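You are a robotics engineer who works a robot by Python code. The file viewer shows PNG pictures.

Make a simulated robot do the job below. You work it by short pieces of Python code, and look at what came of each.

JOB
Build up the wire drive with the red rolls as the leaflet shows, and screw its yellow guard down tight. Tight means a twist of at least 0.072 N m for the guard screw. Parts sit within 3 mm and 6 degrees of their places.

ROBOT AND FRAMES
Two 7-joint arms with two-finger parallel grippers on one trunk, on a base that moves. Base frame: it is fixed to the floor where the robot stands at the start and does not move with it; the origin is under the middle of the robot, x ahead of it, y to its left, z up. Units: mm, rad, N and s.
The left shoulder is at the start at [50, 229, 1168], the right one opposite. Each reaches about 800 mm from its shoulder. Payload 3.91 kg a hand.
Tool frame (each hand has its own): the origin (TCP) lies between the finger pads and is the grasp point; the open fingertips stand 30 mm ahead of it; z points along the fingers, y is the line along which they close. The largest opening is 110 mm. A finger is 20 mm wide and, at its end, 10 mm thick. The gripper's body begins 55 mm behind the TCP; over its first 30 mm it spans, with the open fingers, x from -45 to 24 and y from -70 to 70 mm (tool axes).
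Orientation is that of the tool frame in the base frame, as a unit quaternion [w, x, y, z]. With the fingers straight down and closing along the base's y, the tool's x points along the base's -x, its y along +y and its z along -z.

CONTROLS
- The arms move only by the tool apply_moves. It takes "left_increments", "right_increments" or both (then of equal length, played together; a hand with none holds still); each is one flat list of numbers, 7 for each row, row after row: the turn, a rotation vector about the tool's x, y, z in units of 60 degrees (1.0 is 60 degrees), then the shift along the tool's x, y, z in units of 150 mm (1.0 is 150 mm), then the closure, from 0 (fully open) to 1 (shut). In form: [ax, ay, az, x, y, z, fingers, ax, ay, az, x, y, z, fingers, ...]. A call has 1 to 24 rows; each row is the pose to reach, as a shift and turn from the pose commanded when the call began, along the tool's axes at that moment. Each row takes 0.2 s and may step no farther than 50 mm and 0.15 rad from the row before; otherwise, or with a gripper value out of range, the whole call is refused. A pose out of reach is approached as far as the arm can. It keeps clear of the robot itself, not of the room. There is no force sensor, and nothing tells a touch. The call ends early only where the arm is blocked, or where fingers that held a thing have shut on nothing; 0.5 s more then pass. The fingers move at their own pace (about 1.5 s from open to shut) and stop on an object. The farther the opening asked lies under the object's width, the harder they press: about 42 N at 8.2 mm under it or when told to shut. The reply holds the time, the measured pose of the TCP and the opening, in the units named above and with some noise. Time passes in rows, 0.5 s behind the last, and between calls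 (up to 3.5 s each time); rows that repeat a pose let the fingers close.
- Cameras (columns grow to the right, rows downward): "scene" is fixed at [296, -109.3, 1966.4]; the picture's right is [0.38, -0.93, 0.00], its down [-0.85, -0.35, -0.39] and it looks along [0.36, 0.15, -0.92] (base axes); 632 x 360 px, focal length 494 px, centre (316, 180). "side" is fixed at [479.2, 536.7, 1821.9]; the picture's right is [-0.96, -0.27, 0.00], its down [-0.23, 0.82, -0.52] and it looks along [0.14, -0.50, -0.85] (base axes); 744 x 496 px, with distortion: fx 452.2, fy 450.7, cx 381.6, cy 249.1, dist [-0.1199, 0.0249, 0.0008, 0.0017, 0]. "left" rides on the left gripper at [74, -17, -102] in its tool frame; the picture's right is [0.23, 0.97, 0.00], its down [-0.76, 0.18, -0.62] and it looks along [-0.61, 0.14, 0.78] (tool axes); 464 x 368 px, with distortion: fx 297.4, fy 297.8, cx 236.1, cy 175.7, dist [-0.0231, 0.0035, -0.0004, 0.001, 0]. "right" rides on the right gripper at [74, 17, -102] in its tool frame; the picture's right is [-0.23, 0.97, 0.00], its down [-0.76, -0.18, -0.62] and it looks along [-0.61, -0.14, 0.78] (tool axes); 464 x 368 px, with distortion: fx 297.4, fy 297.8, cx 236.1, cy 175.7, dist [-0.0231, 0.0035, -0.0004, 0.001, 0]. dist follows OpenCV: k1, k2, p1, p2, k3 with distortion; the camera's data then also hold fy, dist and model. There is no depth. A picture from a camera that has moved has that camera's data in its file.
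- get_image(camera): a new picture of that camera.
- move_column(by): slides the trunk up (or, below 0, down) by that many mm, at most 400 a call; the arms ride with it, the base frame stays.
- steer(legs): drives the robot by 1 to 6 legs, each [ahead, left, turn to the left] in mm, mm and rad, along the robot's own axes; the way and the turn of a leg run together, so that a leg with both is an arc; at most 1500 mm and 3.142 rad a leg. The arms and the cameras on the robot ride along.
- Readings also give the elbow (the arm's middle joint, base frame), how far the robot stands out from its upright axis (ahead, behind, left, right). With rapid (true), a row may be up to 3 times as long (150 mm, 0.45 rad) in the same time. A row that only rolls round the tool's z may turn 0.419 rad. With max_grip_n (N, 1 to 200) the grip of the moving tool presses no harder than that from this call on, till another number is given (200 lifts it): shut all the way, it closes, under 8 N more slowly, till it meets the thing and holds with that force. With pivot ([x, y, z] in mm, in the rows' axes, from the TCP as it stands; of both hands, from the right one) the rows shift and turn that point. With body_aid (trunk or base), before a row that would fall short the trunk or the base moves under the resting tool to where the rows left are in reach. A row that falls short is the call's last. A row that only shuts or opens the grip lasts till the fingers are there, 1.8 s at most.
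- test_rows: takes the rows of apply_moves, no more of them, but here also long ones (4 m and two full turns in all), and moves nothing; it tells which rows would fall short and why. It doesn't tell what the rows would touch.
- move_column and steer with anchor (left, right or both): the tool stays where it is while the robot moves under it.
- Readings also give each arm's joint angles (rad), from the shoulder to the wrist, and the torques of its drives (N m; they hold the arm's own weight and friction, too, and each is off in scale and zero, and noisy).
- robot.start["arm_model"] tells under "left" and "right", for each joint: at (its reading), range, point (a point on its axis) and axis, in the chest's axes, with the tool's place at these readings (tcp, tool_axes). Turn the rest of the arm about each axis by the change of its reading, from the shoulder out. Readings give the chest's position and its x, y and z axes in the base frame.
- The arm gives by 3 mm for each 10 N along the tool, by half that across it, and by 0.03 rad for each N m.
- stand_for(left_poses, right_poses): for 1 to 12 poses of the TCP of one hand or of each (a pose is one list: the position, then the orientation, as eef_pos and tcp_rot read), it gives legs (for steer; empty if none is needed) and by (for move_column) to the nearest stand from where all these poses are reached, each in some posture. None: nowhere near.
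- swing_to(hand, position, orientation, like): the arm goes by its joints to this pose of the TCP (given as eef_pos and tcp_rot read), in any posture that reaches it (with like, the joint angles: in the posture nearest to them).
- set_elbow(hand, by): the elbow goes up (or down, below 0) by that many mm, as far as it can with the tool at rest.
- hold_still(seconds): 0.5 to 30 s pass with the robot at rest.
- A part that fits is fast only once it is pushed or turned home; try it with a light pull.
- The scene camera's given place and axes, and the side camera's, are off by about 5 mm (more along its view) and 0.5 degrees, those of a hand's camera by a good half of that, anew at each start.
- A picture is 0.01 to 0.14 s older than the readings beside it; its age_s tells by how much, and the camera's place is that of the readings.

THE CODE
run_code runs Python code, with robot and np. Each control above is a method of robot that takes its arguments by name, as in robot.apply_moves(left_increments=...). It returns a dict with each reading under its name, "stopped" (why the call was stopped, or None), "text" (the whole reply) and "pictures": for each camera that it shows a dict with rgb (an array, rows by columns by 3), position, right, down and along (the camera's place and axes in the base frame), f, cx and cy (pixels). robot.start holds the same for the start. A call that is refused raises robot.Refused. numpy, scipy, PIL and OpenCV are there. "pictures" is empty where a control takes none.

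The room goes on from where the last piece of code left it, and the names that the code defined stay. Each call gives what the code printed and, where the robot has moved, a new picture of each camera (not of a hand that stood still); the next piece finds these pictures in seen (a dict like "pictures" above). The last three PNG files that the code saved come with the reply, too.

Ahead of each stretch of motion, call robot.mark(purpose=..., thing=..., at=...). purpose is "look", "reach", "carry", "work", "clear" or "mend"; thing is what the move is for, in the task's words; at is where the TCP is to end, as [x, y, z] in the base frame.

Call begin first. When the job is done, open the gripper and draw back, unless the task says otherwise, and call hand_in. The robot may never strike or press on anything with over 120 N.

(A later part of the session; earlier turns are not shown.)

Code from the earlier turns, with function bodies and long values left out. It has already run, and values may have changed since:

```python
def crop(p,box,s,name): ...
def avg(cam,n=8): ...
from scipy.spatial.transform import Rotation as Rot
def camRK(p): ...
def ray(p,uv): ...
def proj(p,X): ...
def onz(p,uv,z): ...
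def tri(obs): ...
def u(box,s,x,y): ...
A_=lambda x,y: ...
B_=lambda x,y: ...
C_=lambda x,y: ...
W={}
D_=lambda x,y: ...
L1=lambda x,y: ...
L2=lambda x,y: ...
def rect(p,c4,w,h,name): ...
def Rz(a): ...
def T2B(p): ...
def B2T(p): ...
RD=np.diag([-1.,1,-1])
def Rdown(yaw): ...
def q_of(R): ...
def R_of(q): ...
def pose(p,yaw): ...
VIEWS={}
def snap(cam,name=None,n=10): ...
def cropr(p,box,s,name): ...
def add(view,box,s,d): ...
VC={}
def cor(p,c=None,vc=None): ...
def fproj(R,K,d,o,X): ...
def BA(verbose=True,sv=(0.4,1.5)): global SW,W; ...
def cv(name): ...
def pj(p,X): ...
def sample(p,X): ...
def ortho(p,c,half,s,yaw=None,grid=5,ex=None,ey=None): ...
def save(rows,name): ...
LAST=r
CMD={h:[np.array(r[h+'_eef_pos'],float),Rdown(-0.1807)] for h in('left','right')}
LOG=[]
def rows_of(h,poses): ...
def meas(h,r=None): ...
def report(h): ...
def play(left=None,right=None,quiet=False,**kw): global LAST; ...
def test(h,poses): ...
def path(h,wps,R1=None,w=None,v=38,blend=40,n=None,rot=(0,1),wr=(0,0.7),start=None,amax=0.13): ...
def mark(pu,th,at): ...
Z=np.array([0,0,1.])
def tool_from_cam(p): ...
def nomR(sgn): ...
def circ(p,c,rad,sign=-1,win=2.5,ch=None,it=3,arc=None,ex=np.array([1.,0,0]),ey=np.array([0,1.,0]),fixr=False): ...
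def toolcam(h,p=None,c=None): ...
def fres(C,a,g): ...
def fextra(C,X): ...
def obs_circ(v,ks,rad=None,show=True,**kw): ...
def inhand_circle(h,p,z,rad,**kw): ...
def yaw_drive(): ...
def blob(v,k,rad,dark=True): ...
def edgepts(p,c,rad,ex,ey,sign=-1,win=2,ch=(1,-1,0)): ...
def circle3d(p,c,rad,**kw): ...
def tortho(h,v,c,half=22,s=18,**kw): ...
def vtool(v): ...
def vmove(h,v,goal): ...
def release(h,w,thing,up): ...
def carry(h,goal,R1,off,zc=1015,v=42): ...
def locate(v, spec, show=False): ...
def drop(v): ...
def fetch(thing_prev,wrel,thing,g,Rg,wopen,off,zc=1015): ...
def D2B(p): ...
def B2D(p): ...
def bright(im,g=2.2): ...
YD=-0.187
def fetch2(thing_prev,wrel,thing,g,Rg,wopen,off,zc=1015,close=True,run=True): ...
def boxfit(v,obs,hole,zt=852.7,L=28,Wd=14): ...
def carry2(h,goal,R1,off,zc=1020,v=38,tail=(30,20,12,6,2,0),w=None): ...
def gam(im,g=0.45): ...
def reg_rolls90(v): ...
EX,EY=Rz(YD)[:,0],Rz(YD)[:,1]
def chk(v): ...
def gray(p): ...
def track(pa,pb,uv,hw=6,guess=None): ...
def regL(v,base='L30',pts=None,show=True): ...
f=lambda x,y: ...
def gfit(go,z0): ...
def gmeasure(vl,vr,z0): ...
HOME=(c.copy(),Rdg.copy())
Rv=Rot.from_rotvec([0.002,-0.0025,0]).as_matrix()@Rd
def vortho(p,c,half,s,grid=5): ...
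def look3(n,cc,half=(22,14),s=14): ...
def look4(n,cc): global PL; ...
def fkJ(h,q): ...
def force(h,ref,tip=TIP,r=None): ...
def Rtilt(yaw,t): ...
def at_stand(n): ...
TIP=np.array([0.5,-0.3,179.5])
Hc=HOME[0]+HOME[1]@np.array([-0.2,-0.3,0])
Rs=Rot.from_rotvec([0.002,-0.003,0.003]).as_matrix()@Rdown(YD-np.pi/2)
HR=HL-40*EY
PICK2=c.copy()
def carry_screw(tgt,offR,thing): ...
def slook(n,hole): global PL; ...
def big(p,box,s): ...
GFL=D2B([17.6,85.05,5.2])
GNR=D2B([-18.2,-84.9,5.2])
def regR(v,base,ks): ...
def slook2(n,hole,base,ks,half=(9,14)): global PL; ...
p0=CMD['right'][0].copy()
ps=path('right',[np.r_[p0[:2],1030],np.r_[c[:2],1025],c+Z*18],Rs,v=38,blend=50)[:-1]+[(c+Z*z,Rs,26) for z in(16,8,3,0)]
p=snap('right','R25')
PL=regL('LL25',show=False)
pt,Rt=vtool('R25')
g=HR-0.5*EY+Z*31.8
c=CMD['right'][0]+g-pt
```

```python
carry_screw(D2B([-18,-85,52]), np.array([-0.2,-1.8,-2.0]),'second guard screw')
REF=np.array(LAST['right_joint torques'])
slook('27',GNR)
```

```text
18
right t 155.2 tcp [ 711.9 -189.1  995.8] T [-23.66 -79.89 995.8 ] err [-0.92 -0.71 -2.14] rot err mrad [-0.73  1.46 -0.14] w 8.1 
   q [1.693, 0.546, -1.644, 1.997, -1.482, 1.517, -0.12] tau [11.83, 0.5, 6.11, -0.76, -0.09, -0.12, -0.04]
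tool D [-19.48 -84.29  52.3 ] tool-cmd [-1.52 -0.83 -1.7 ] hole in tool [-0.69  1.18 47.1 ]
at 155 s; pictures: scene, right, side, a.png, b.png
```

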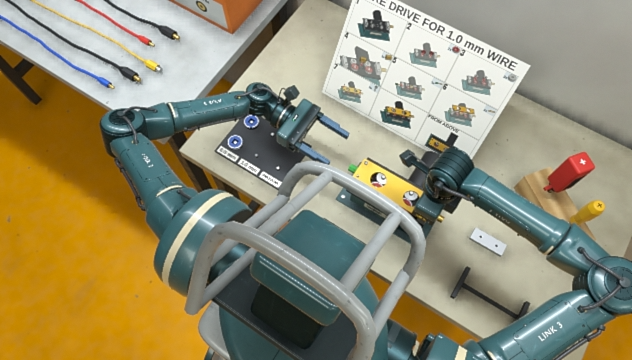

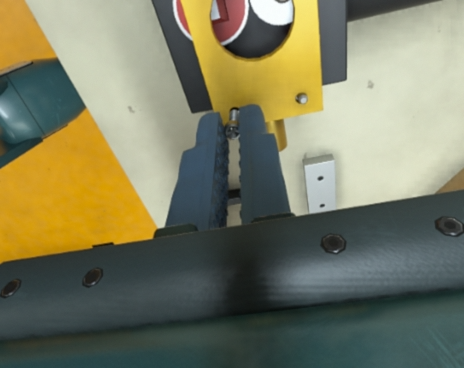

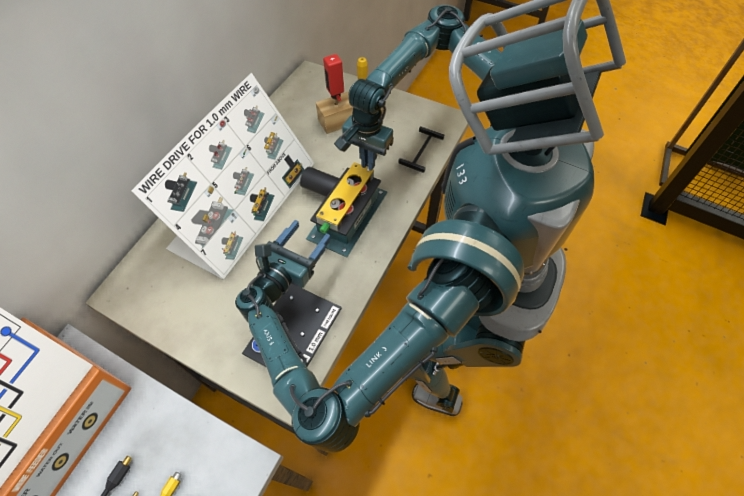

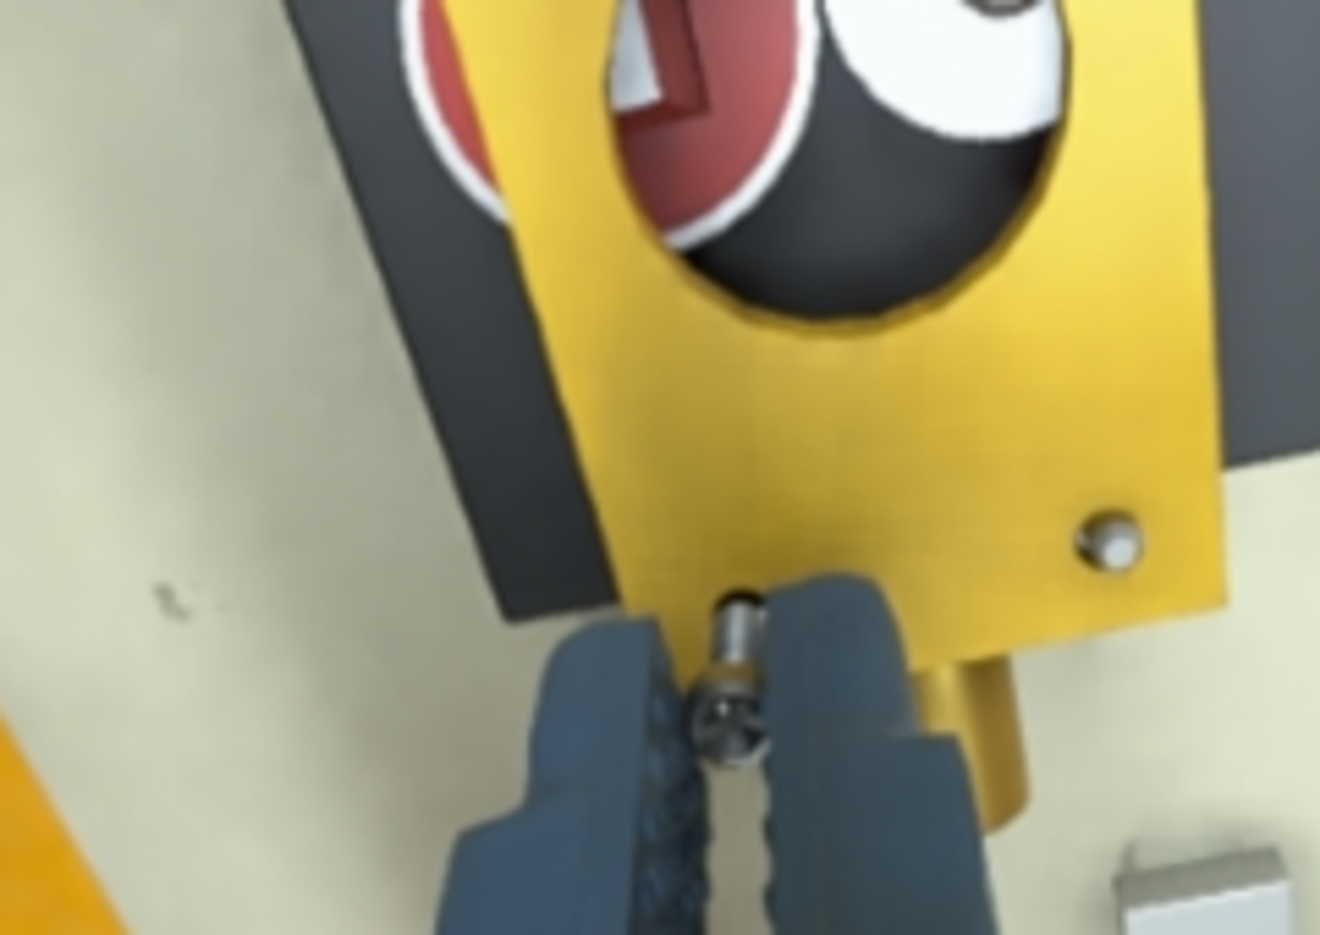

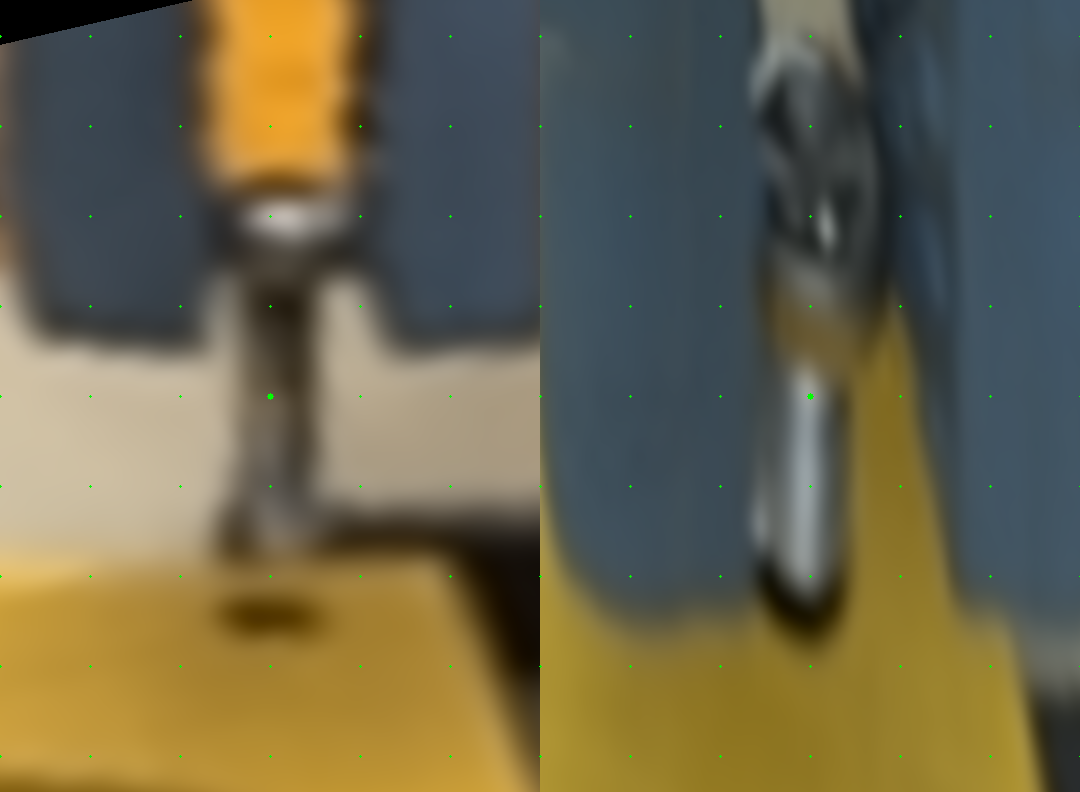

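```python
for k in ['dow_r','top_nr','win_r','sq_r','pin_r','roll_r','prs_r','h_nr','blkR_no','blkR_fo']: print(k,B2D(W[k]))
ims=[ortho(toolcam('right',VIEWS[v]),[0,0,38],(22,8),18,ex=-Z,ey=np.array([0,1.,0]),grid=2) for v in('R20','R21','R22','R27')]
save([ims],'a.png')
save([[ortho(cv('R27'),D2B([0,-60,5.2]),(40,45),12,yaw=YD)]],'b.png')
for v in ('R20','R21','R22','R23','R24'): print(v,B2D(vtool(v)[0]),VC[v])
```

```text
dow_r [ 17.87 -84.94   8.48]
top_nr [-49.13 -94.12 -24.74]
win_r [ -80.01 -341.58  -72.9 ]
sq_r [-19.02 -36.01  -1.95]
pin_r [ 15.8  -36.02  -2.32]
roll_r [-18.6  -35.77  -7.93]
prs_r [ 15.22 -35.95  -8.07]
h_nr [  25.29 -279.73  -83.42]
blkR_no [-27.84 -94.91  -1.61]
blkR_fo [ 28.51 -94.4   -0.01]
R20 [  40.76 -219.72  -51.73] [0. 0. 0. 0. 0. 0.]
R21 [17.2  85.34 51.74] [-0.34  0.39  0.23  0.36  0.3   0.08]
R22 [17.41 83.26 50.28] [-0.55 -0.5   0.26 -1.75 -0.85 -0.03]
R23 [18.11 83.39 40.7 ] [ 0.53  0.23  0.16  0.02 -0.02 -0.33]
R24 [17.94 82.68 38.34] [ 0.34 -0.55  2.01 -0.04  1.1   0.76]
at 155 s; pictures: a.png, b.png
```

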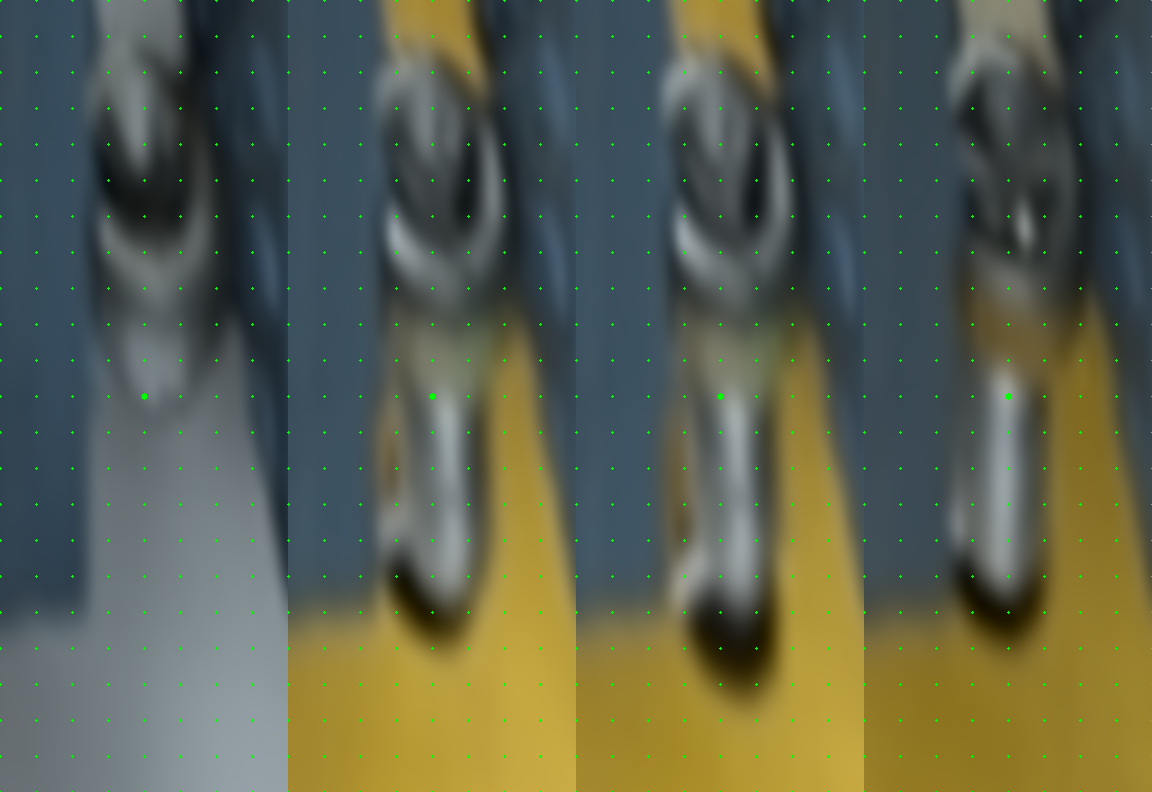

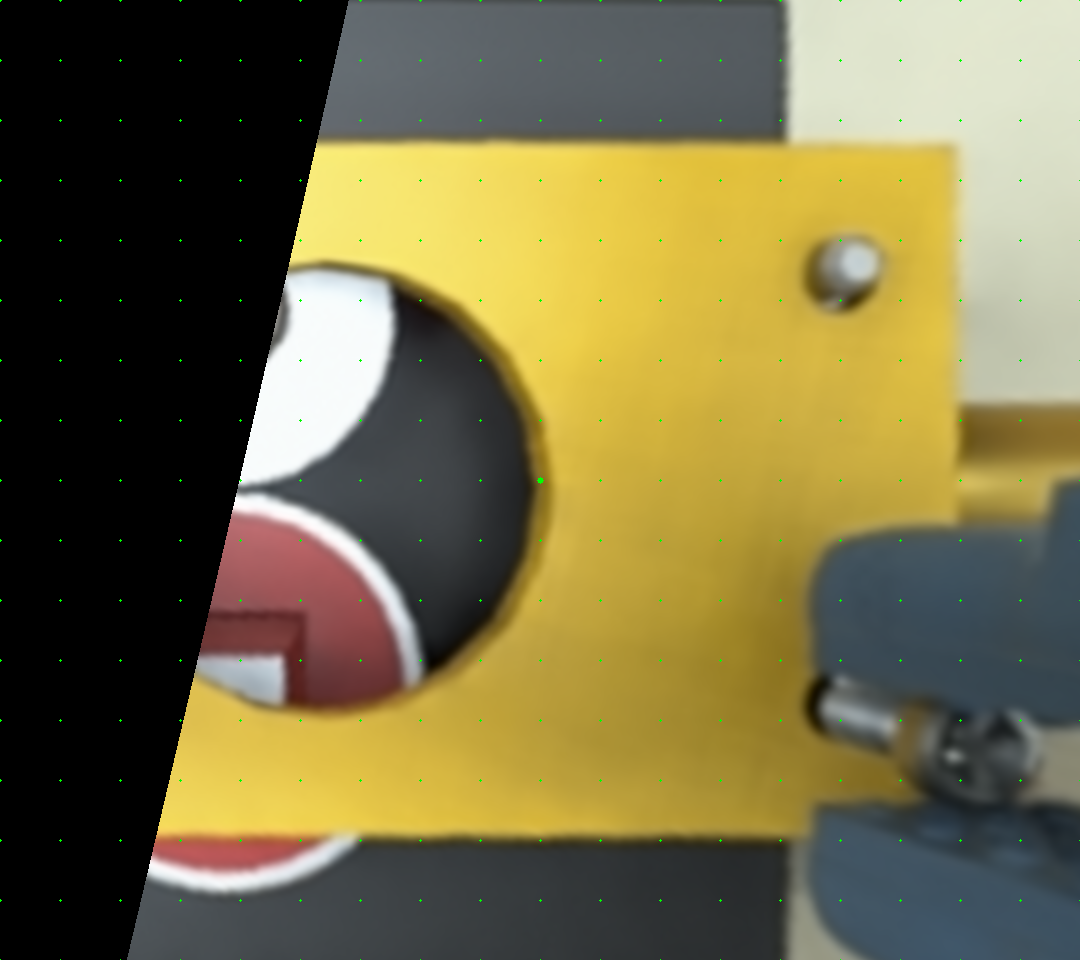

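```python
c=CMD['right'][0]+0.4*EX-1.8*EY-2.0*Z
mark('carry','second guard screw',D2B([-18.3,-86.5,38.5]))
play(right=[(c+Z*0.7,Rs,0),(c,Rs,0)])
slook('28',GNR)
ims=[ortho(toolcam('right',VIEWS[v]),[0,0,38],(22,8),18,ex=-Z,ey=np.array([0,1.,0]),grid=2) for v in('R22','R27','R28')]
save([ims+[ortho(PL,GNR+Z*12,(22,15),18,ex=Z,ey=EX)]],'a.png')
save([[ortho(cv('R28'),D2B([0,-75,5.2]),(32,30),14,yaw=YD)]],'b.png'); force('right',REF,tip=np.array([0,0,42.]))
```

```text
right t 155.9 tcp [ 711.  -190.7  994.7] T [-24.25 -81.63 994.7 ] err [-1.88 -0.47 -1.24] rot err mrad [-0.73  1.46 -0.14] w 8.1 
   q [1.689, 0.552, -1.648, 2.0, -1.487, 1.513, -0.122] tau [11.33, 0.09, 6.19, -0.63, -0.14, -0.16, 0.05]
tool D [-19.25 -87.06  49.77] tool-cmd [-1.87 -1.75 -2.23] hole in tool [ 2.02  0.93 44.58]
force on tip (robot axes) N [-0.09 -0.25  0.39]  tau7 0.09
at 156 s; pictures: scene, side, a.png, b.png
```

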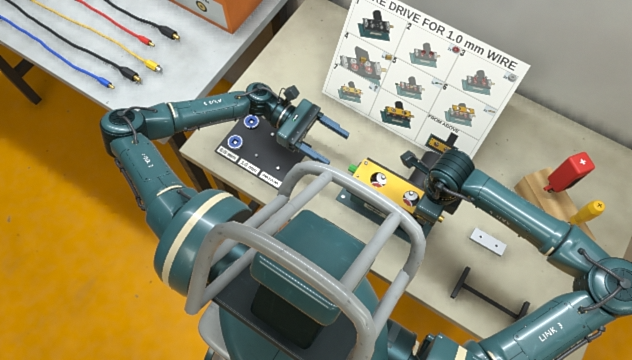

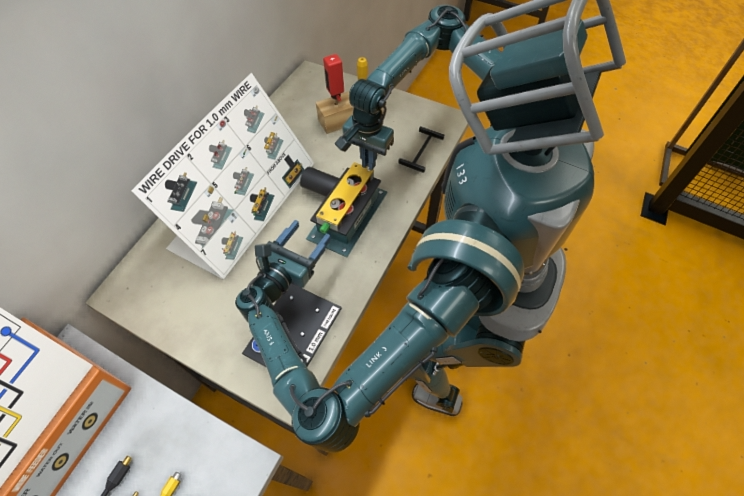

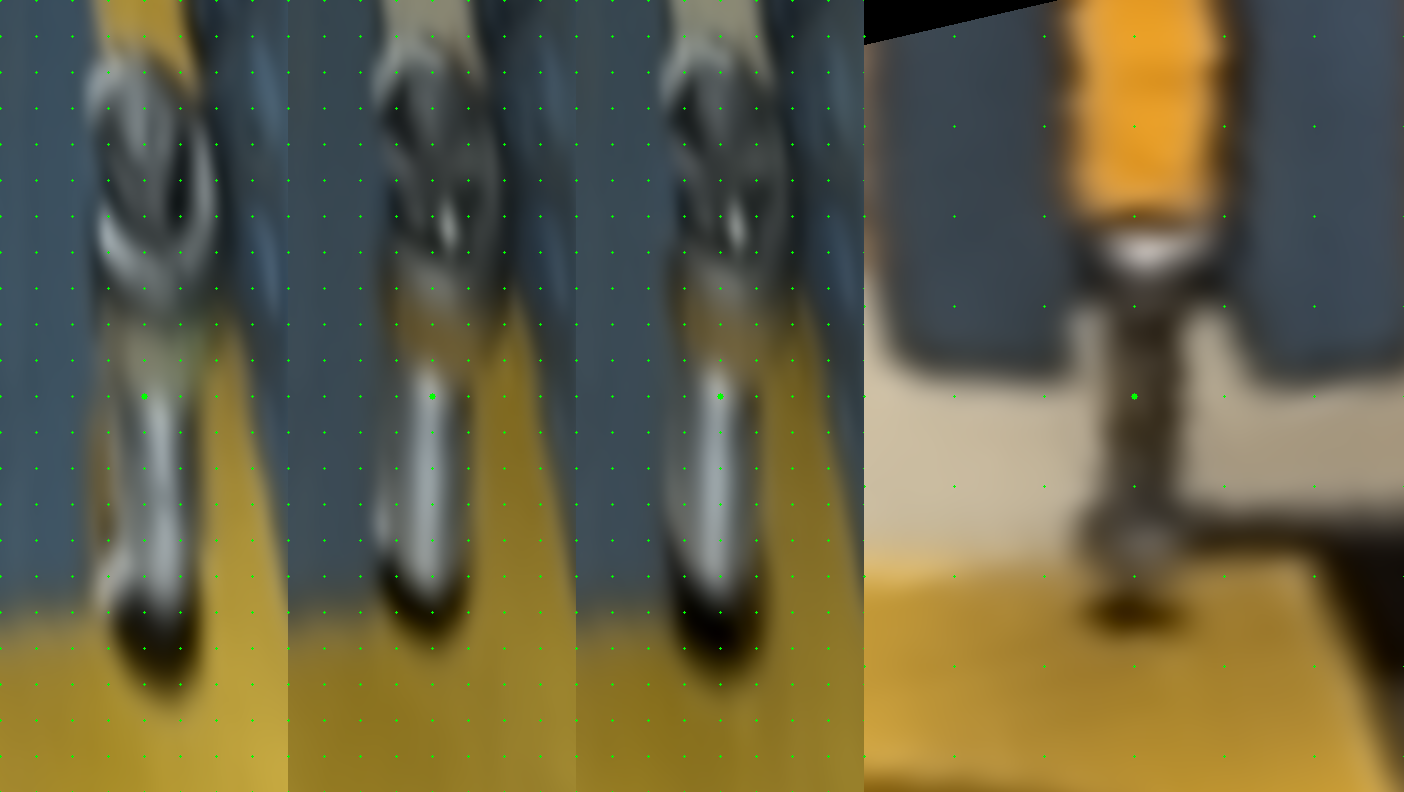

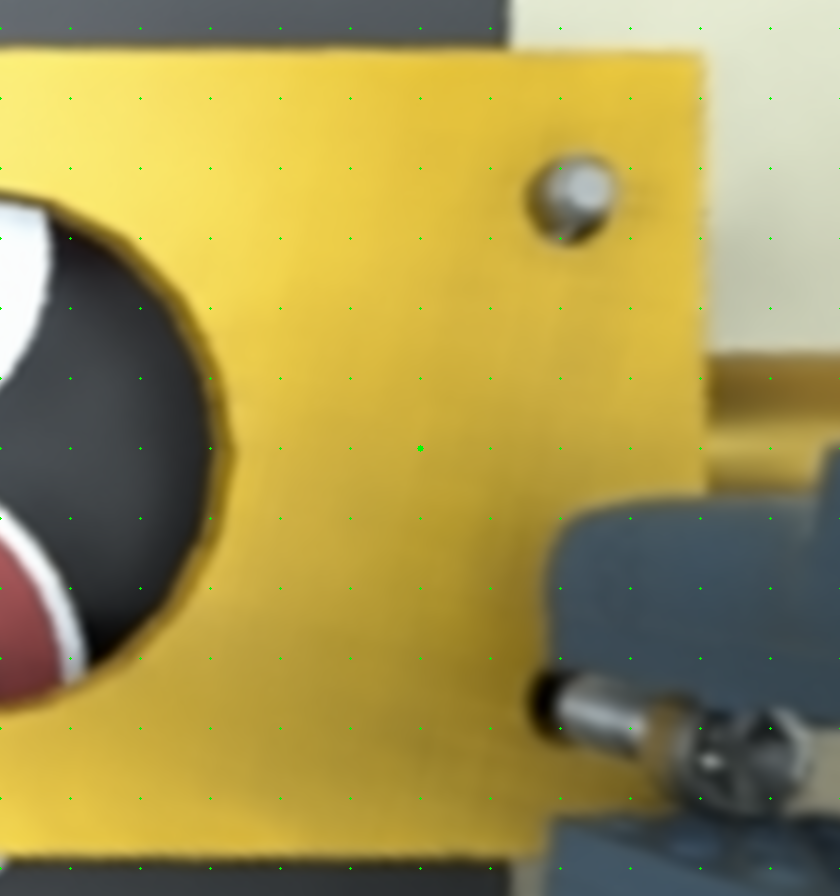

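```python
c=CMD['right'][0]+0.25*EX-0.1*EY
play(right=[(c-Z*z,Rs,0) for z in(1.5,3,4.5,6.5,8.5,10.3,11.5)])
force('right',REF,tip=np.array([0,0,42.]))
slook('29',GNR)
ims=[ortho(toolcam('right',VIEWS[v]),[0,0,38],(22,8),18,ex=-Z,ey=np.array([0,1.,0]),grid=2) for v in('R24','R28','R29')]
save([ims+[ortho(PL,GNR+Z*12,(22,15),18,ex=Z,ey=EX)]],'a.png')
save([[ortho(cv('R29'),D2B([0,-75,5.2]),(32,30),14,yaw=YD)]],'b.png')
```

```text
right t 157.6 tcp [ 711.6 -188.7  983.2] T [-24.03 -79.55 983.2 ] err [-1.5   1.68 -1.24] rot err mrad [-0.73  1.46 -0.14] w 8.1 
   q [1.669, 0.548, -1.663, 1.997, -1.513, 1.497, -0.12] tau [11.45, 0.25, 6.01, -0.68, -0.14, -0.14, 0.03]
force on tip (robot axes) N [-0.12 -0.13  0.68]  tau7 0.07
tool D [-18.73 -84.37  37.91] tool-cmd [-1.08  0.94 -2.59] hole in tool [-0.56  0.41 32.72]
at 158 s; pictures: scene, right, side, a.png, b.png
```

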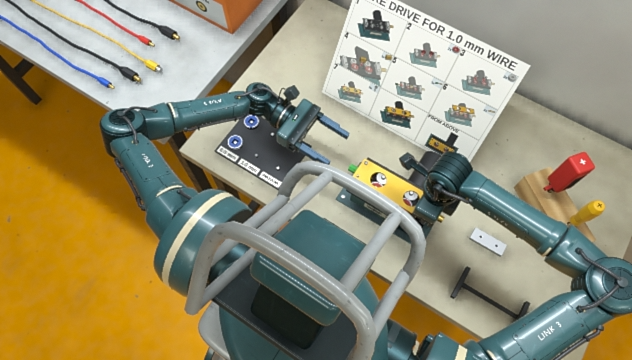

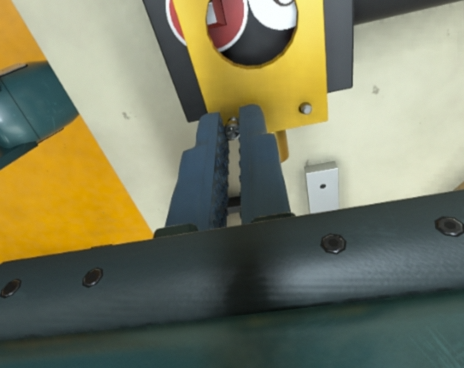

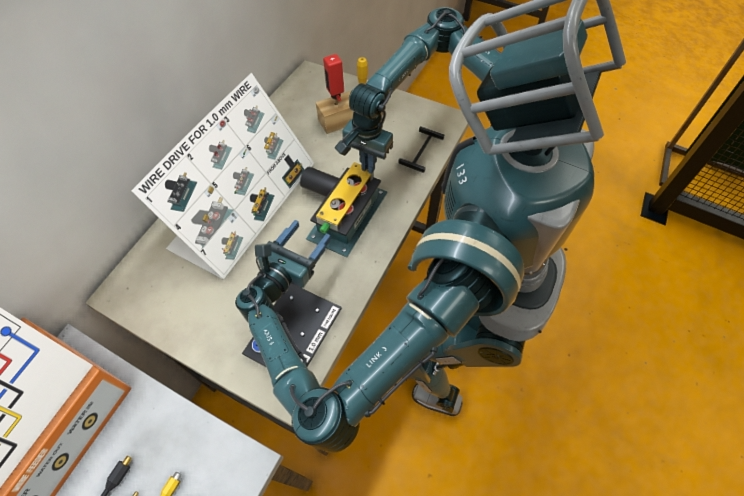

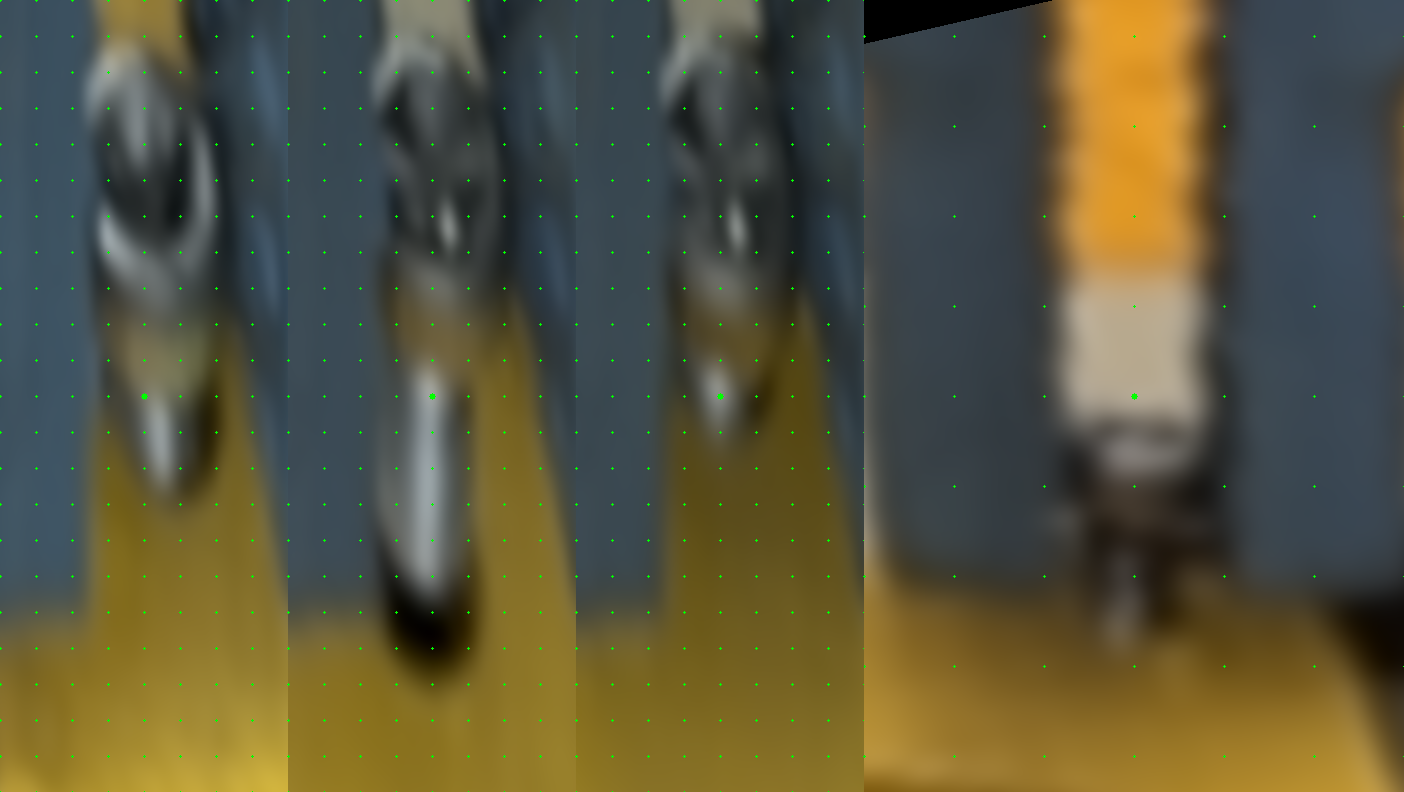

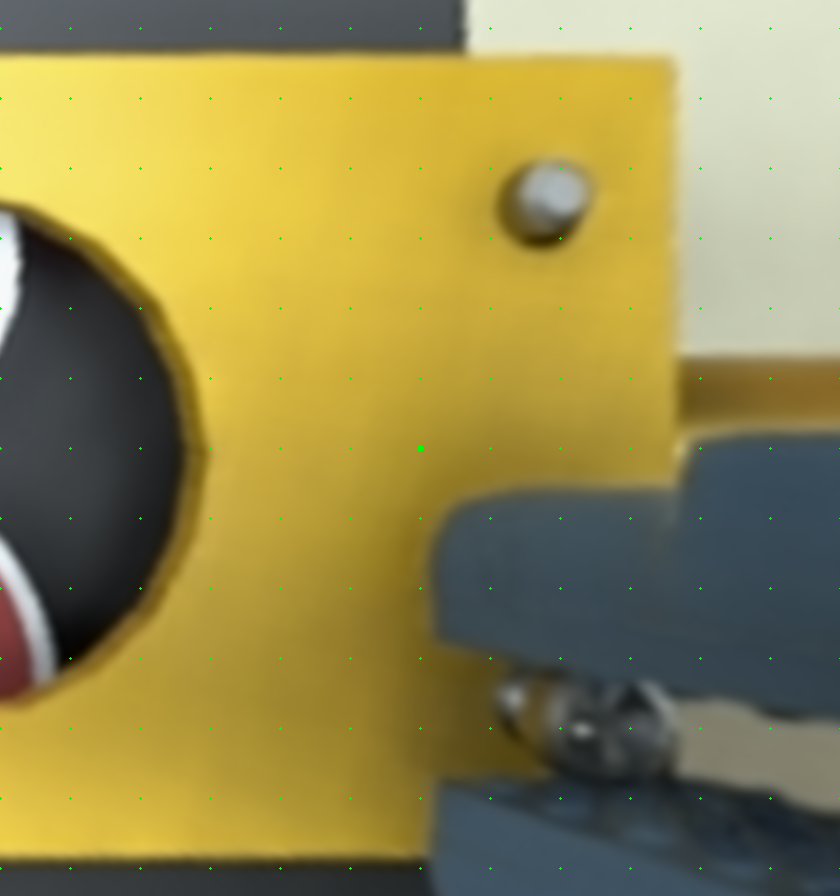

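```python
for i,(cm,l) in enumerate(LOG[-30:]):
    p,R=cm['right']; print(len(LOG)-30+i,l['clock'],p,B2D(p),Rot.from_matrix(R@RD.T).as_rotvec(),l['right_width'],l['right_joint torques'])
print(Hc,HOME,W['red_top'],W['red_hole'],W['yel_top'])
for cam,v in(('scene','SC'),('side','SD')): snap(cam,v+'29'); VC[v+'29']=VC[v]
save([[vortho(cv(v),W['red_top']-Z*70,(100,45),4,grid=10) for v in('SC','SC29','SD','SD29')]],'a.png')
```

```text
35 93.7 [ 746.48 -109.64  983.66] [ 0.29  0.44 39.71] [-0.   -0.   -1.75] 57.1 [13.24, 1.47, 6.81, -0.72, -0.11, -0.19, 0.01]
36 94.2 [ 745.22 -107.11  979.86] [-1.41  2.69 35.91] [-0.   -0.   -1.76] 57.1 [12.92, 0.58, 6.62, -1.07, -0.1, -0.19, -0.01]
37 95.6 [ 745.21 -107.21  969.26] [-1.41  2.59 25.31] [-0.   -0.   -1.76] 57.1 [11.51, 0.4, 5.48, -0.68, -0.18, -0.17, -0.05]
38 96.3 [ 745.21 -107.21  970.26] [-1.41  2.59 26.31] [-0.   -0.   -1.76] 72.3 [12.46, 0.95, 6.67, -0.58, 0.0, -0.04, -0.03]
39 100.1 [ 885.79 -439.44 1125.21] [ 198.5  -297.71  181.27] [ 0.    0.   -0.83] 72.3 [15.56, -0.04, 4.6, -0.55, -0.07, -0.14, 0.08]
40 103.1 [ 885.84 -436.44 1036.6 ] [ 197.98 -294.75   92.66] [-0.01 -0.01 -0.83] 41.7 [15.67, 0.05, 5.43, -0.57, 0.0, -0.12, -0.1]
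41 107.2 [ 743.87 -330.91 1089.5 ] [  38.87 -217.45  145.56] [ 0.   -0.   -0.83] 41.7 [12.2, -1.0, 7.33, -1.82, -0.07, -0.09, -0.07]
42 108.5 [ 745.24 -332.38 1056.88] [  40.49 -218.65  112.94] [ 0.   -0.   -0.83] 41.7 [12.63, -0.66, 7.58, -1.44, 0.07, -0.06, 0.01]
43 109.6 [ 745.39 -331.03 1051.58] [  40.38 -217.29  107.64] [ 0.   -0.   -0.83] 41.7 [12.37, 0.13, 7.49, -1.45, -0.03, -0.17, -0.05]
44 110.5 [ 745.59 -331.33 1049.58] [  40.64 -217.55  105.64] [ 0.   -0.   -0.83] 41.7 [13.44, 0.11, 7.54, -1.37, 0.0, -0.05, -0.07]
45 111.0 [ 745.59 -331.33 1047.58] [  40.64 -217.55  103.64] [ 0.   -0.   -0.83] 41.7 [11.75, -0.37, 6.51, -1.66, -0.08, -0.13, -0.08]
46 113.0 [ 745.59 -331.33 1092.58] [  40.64 -217.55  148.64] [ 0.   -0.   -0.83] 41.7 [12.98, -1.05, 7.37, -1.66, -0.01, -0.09, -0.06]
47 115.0 [ 744.79 -331.23 1044.08] [  39.83 -217.6   100.14] [ 0.   -0.   -0.83] 41.7 [9.04, -0.71, 4.67, -0.61, -0.13, -0.27, 0.04]
48 115.7 [ 744.79 -331.23 1040.08] [  39.83 -217.6    96.14] [ 0.   -0.   -0.83] 41.7 [7.23, -0.1, 2.59, -0.8, 0.1, -0.16, -0.01]
49 122.5 [ 744.79 -331.23 1092.58] [  39.83 -217.6   148.64] [ 0.   -0.   -0.83] 41.7 [13.07, -0.44, 7.41, -1.53, -0.01, -0.09, -0.01]
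50 126.0 [ 885.42 -436.42 1114.61] [ 197.57 -294.81  170.66] [-0.01 -0.01 -0.83] 41.7 [17.23, -0.59, 5.61, -0.64, -0.05, -0.11, -0.06]
51 128.1 [ 885.75 -436.79 1036.6 ] [ 197.96 -295.11   92.66] [-0.01 -0.01 -0.83] 41.7 [16.66, 0.31, 6.06, -0.88, -0.01, -0.09, -0.02]
52 130.4 [ 884.86 -435.8  1131.6 ] [ 196.9  -294.31  187.65] [-0.01 -0.01 -0.83] 67.6 [15.06, 0.09, 4.76, -0.42, -0.08, -0.17, 0.01]
53 134.4 [ 744.33 -331.31  914.  ] [  39.39 -217.77  -29.94] [ 0.   -0.   -1.75] 26.1 [11.02, 0.31, 6.14, -0.14, -0.13, -0.19, 0.03]
54 136.7 [ 746.63 -333.03  894.24] [  41.97 -219.03  -49.7 ] [ 0.   -0.   -1.75] 7.9 [11.42, 0.85, 6.28, 0.03, -0.03, -0.08, -0.04]
55 141.2 [779.18 -27.63 997.94] [17.18 87.1  54.  ] [ 0.   -0.   -1.75] 7.8 [13.0, 0.92, 6.42, -1.23, -0.07, -0.14, -0.06]
56 141.7 [779.61 -29.64 995.34] [17.98 85.2  51.4 ] [ 0.   -0.   -1.75] 7.8 [12.77, 1.42, 6.22, -0.58, -0.08, -0.14, -0.05]
57 143.3 [779.98 -29.86 986.84] [18.38 85.05 42.9 ] [ 0.   -0.   -1.75] 7.8 [13.28, 0.88, 6.25, -0.98, -0.07, -0.15, -0.03]
58 144.1 [779.71 -29.91 984.44] [18.13 84.95 40.5 ] [ 0.   -0.   -1.75] 7.8 [12.88, 1.52, 6.32, -0.82, -0.04, -0.14, 0.03]
59 144.7 [779.71 -29.91 984.44] [18.13 84.95 40.5 ] [ 0.   -0.   -1.75] 25.9 [13.39, 1.19, 6.55, -1.02, -0.04, -0.13, -0.02]
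60 149.0 [ 739.19 -372.33  908.24] [  41.97 -259.03  -35.7 ] [ 0.   -0.   -1.75] 25.9 [10.77, 0.67, 6.11, -0.13, -0.11, -0.19, -0.06]
61 151.2 [ 738.07 -372.25  894.54] [  40.85 -259.16  -49.4 ] [ 0.   -0.   -1.75] 8.1 [10.72, 1.71, 6.26, 0.05, -0.01, -0.15, -0.09]
62 155.2 [ 712.82 -188.39  997.94] [-18.14 -83.19  54.  ] [ 0.   -0.   -1.75] 8.1 [11.83, 0.5, 6.11, -0.76, -0.09, -0.12, -0.04]
63 155.9 [ 712.88 -190.23  995.94] [-17.74 -84.99  52.  ] [ 0.   -0.   -1.75] 8.1 [11.33, 0.09, 6.19, -0.63, -0.14, -0.16, 0.05]
64 157.6 [ 713.1  -190.38  984.44] [-17.49 -85.09  40.5 ] [ 0.   -0.   -1.75] 8.1 [11.45, 0.25, 6.01, -0.68, -0.14, -0.14, 0.03]
[ 885.75 -436.79 1036.6 ] (array([ 885.84, -436.44, 1036.6 ]), array([[-0.67,  0.74,  0.01],
       [ 0.74,  0.67, -0.01],
       [-0.01,  0.  , -1.  ]])) [ 884.94 -439.09 1075.78] [ 886.87 -441.74  918.82] [ 821.   -500.15 1045.43]
at 158 s; pictures: a.png
```

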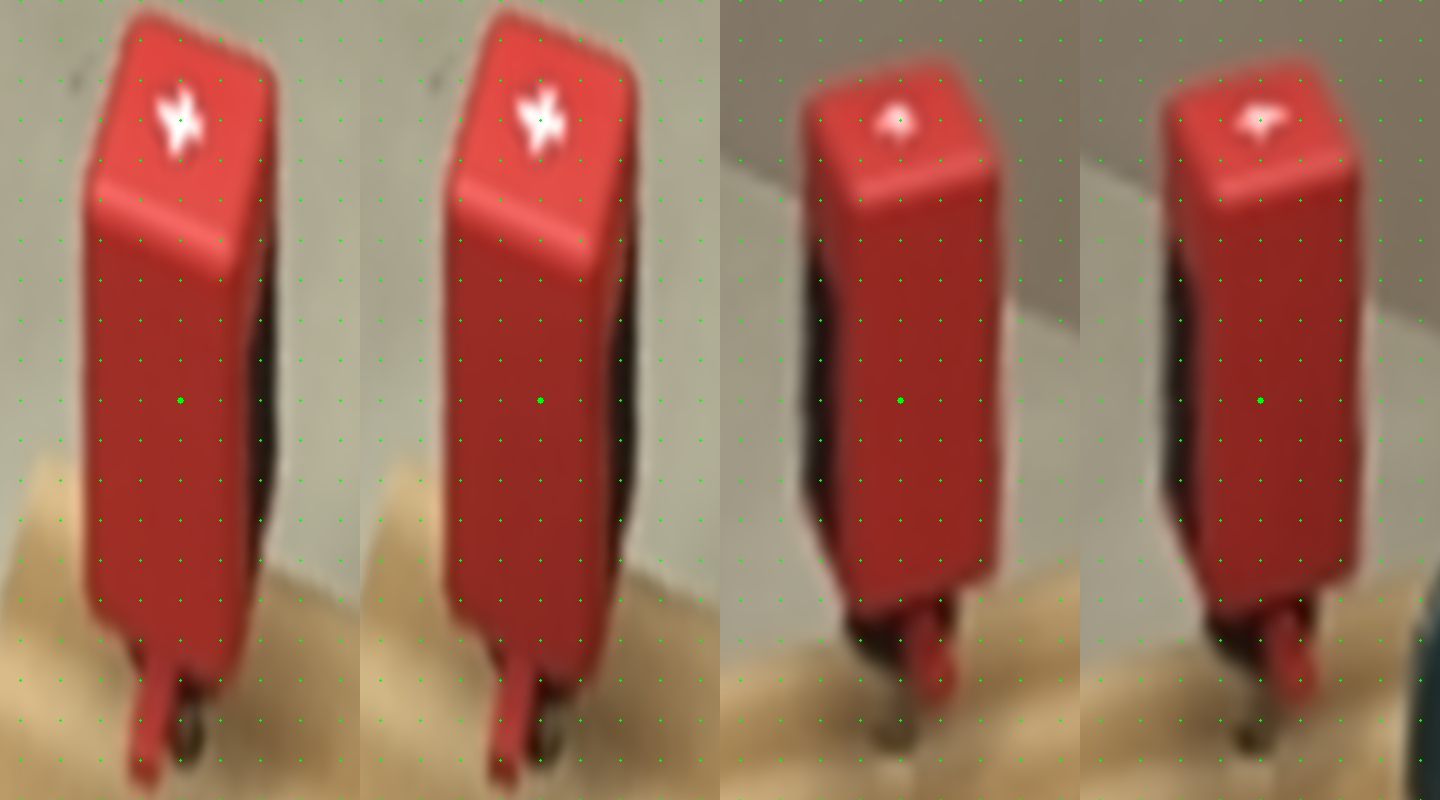

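```python
p0=CMD['right'][0].copy(); up=-HOME[1][:,2]
mark('clear','second guard screw',p0)
play(right=[(p0,Rs,26)],quiet=True)
hv=Hc+up*89
ps=path('right',[np.r_[p0[:2],1075],hv+Rz(YD)@[-75,70,25],hv+up*22,hv],HOME[1],w=72,v=40,rot=(0.12,0.9),wr=(0.12,0.7))
print(len(ps),[B2D(p[0]).round(0) for p in ps])
mark('reach','power screwdriver',Hc)
play(right=ps,max_grip_n=200)
snap('right','R30');VC['R30']=np.zeros(6); snap('left','LL30');VC['LL30']=np.zeros(6); PL=regL('LL30',show=False)
pt,Rt=vtool('R30'); print('top in tool',Rt.T@(W['red_top']-pt))
save([[ortho(PL,h_+Z*6,(12,12),25,ex=Z,ey=EX,grid=2) for h_ in(GFL,GNR)]],'a.png')
save([[tortho('right',v,[0,0,49],45,8) for v in('R7','R30')]],'b.png')
```

```text
15 [array([-17., -85.,  48.]), array([-17., -85.,  63.]), array([-17., -85.,  85.]), array([-15., -88., 114.]), array([   3., -105.,  141.]), array([  27., -130.,  155.]), array([  52., -154.,  169.]), array([  76., -179.,  182.]), array([ 101., -203.,  195.]), array([ 127., -228.,  204.]), array([ 154., -254.,  205.]), array([ 175., -274.,  204.]), array([ 191., -289.,  200.]), array([ 197., -294.,  189.]), array([ 197., -294.,  182.])]
right t 161.6 tcp [ 884.1 -436.7 1124. ] T [ 191.57 -291.16 1124.  ] err [-0.81 -0.84 -1.6 ] rot err mrad [-1.01  3.52  1.17] w 71.9 
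   q [1.843, 0.55, -1.593, 0.902, -1.475, 1.805, -2.133] tau [15.3, -0.05, 4.7, -0.54, 0.03, -0.07, -0.07]
top in tool [-0.67 -0.02 47.04]
at 162 s; pictures: scene, right, side, a.png, b.png
```

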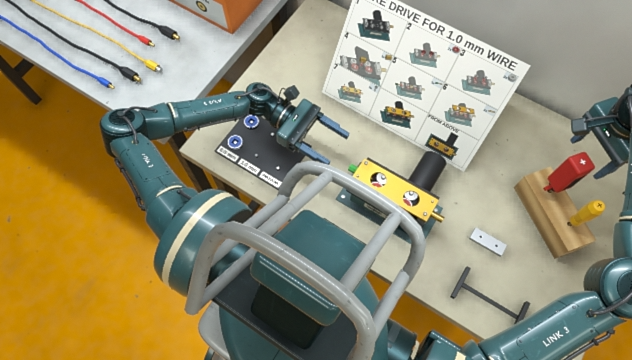

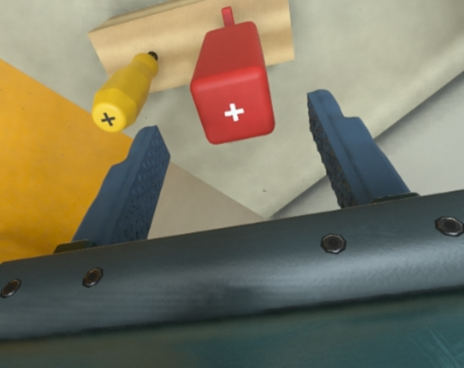

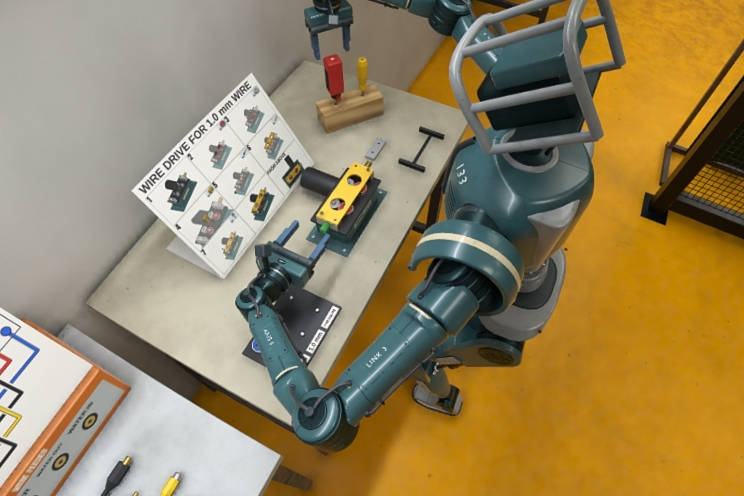

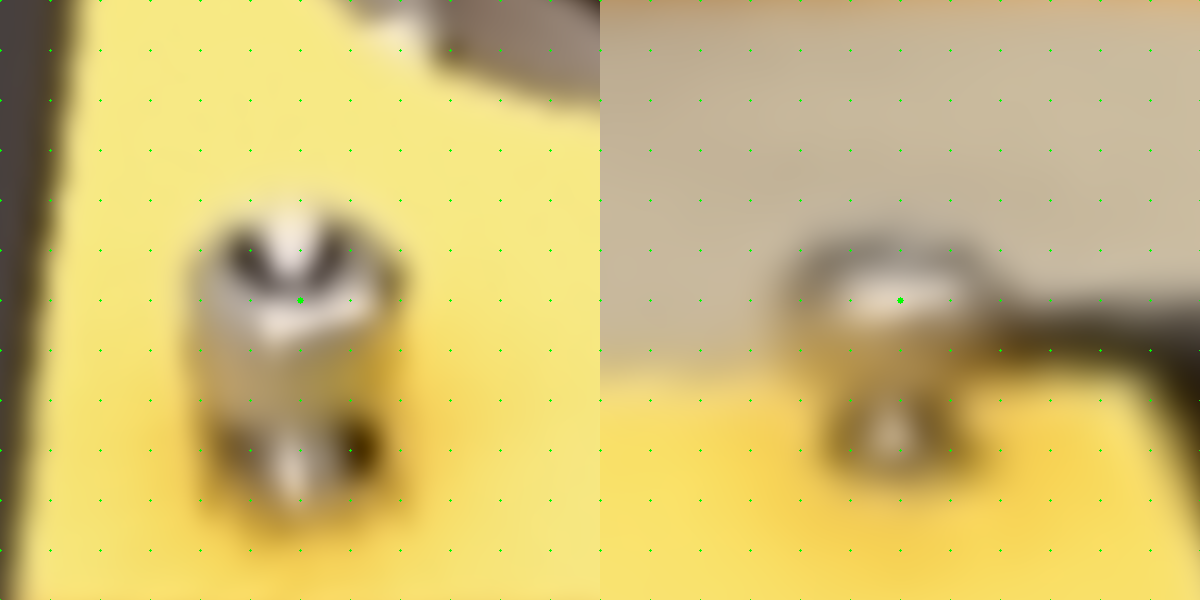

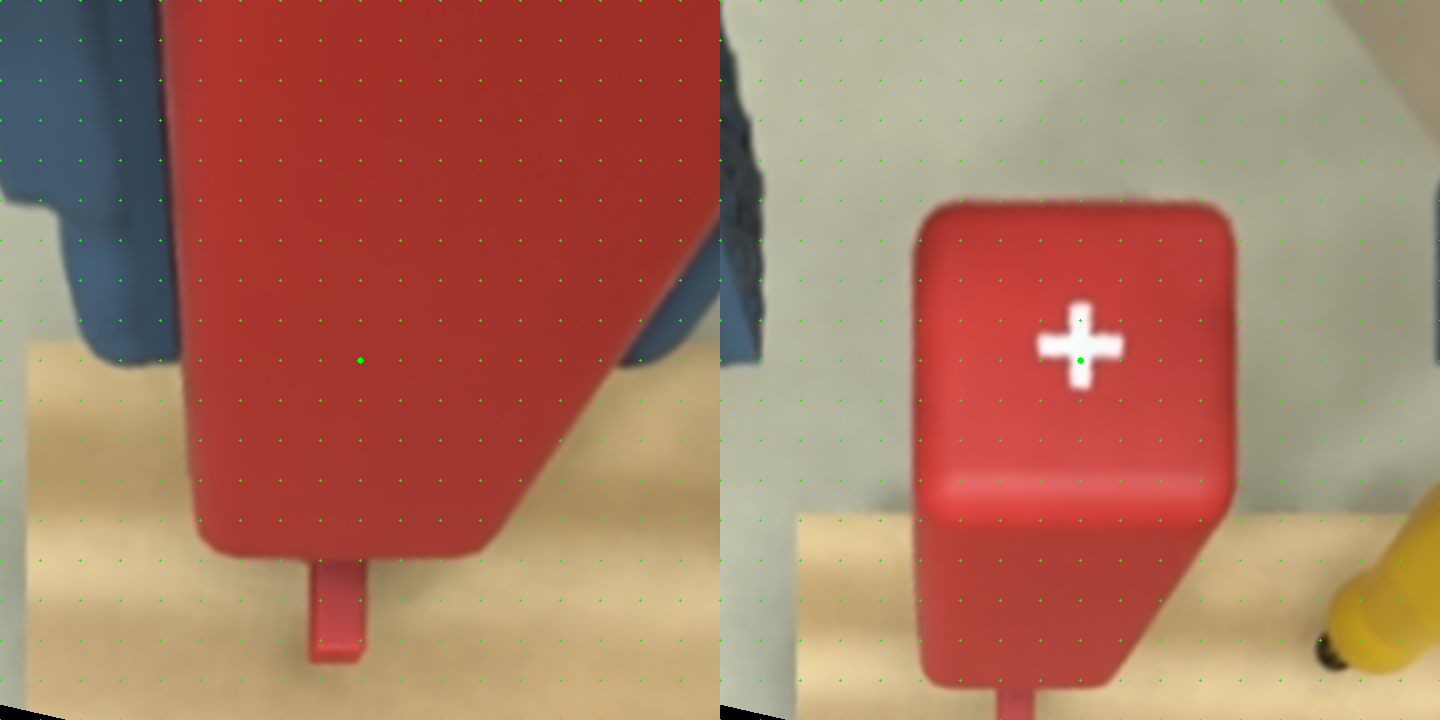

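```python
Hg=Hc+HOME[1]@np.array([-0.3,0.1,0])
ps=path('right',[Hg],HOME[1],w=66,v=25)
play(right=ps+[(Hg,HOME[1],0)],max_grip_n=200)
snap('right','R31');VC['R31']=np.zeros(6)
save([[tortho('right',v,[0,0,100],45,8) for v in('R7','R31')]],'b.png')
print(Rv,TIP)
```

```text
right t 164.0 tcp [ 883.6 -437.8 1033.6] T [ 191.28 -292.33 1033.6 ] err [-2.43 -0.86 -3.01] rot err mrad [ 1.03 -1.76  1.21] w 41.7 
   q [1.693, 0.621, -1.611, 1.038, -1.513, 1.641, -2.073] tau [15.21, -0.16, 5.42, -0.64, 0.02, -0.12, -0.01]
[[-0.67  0.74  0.  ]
 [ 0.74  0.67  0.  ]
 [-0.    0.   -1.  ]] [  0.5  -0.3 179.5]
at 164 s; pictures: scene, right, side, b.png
```

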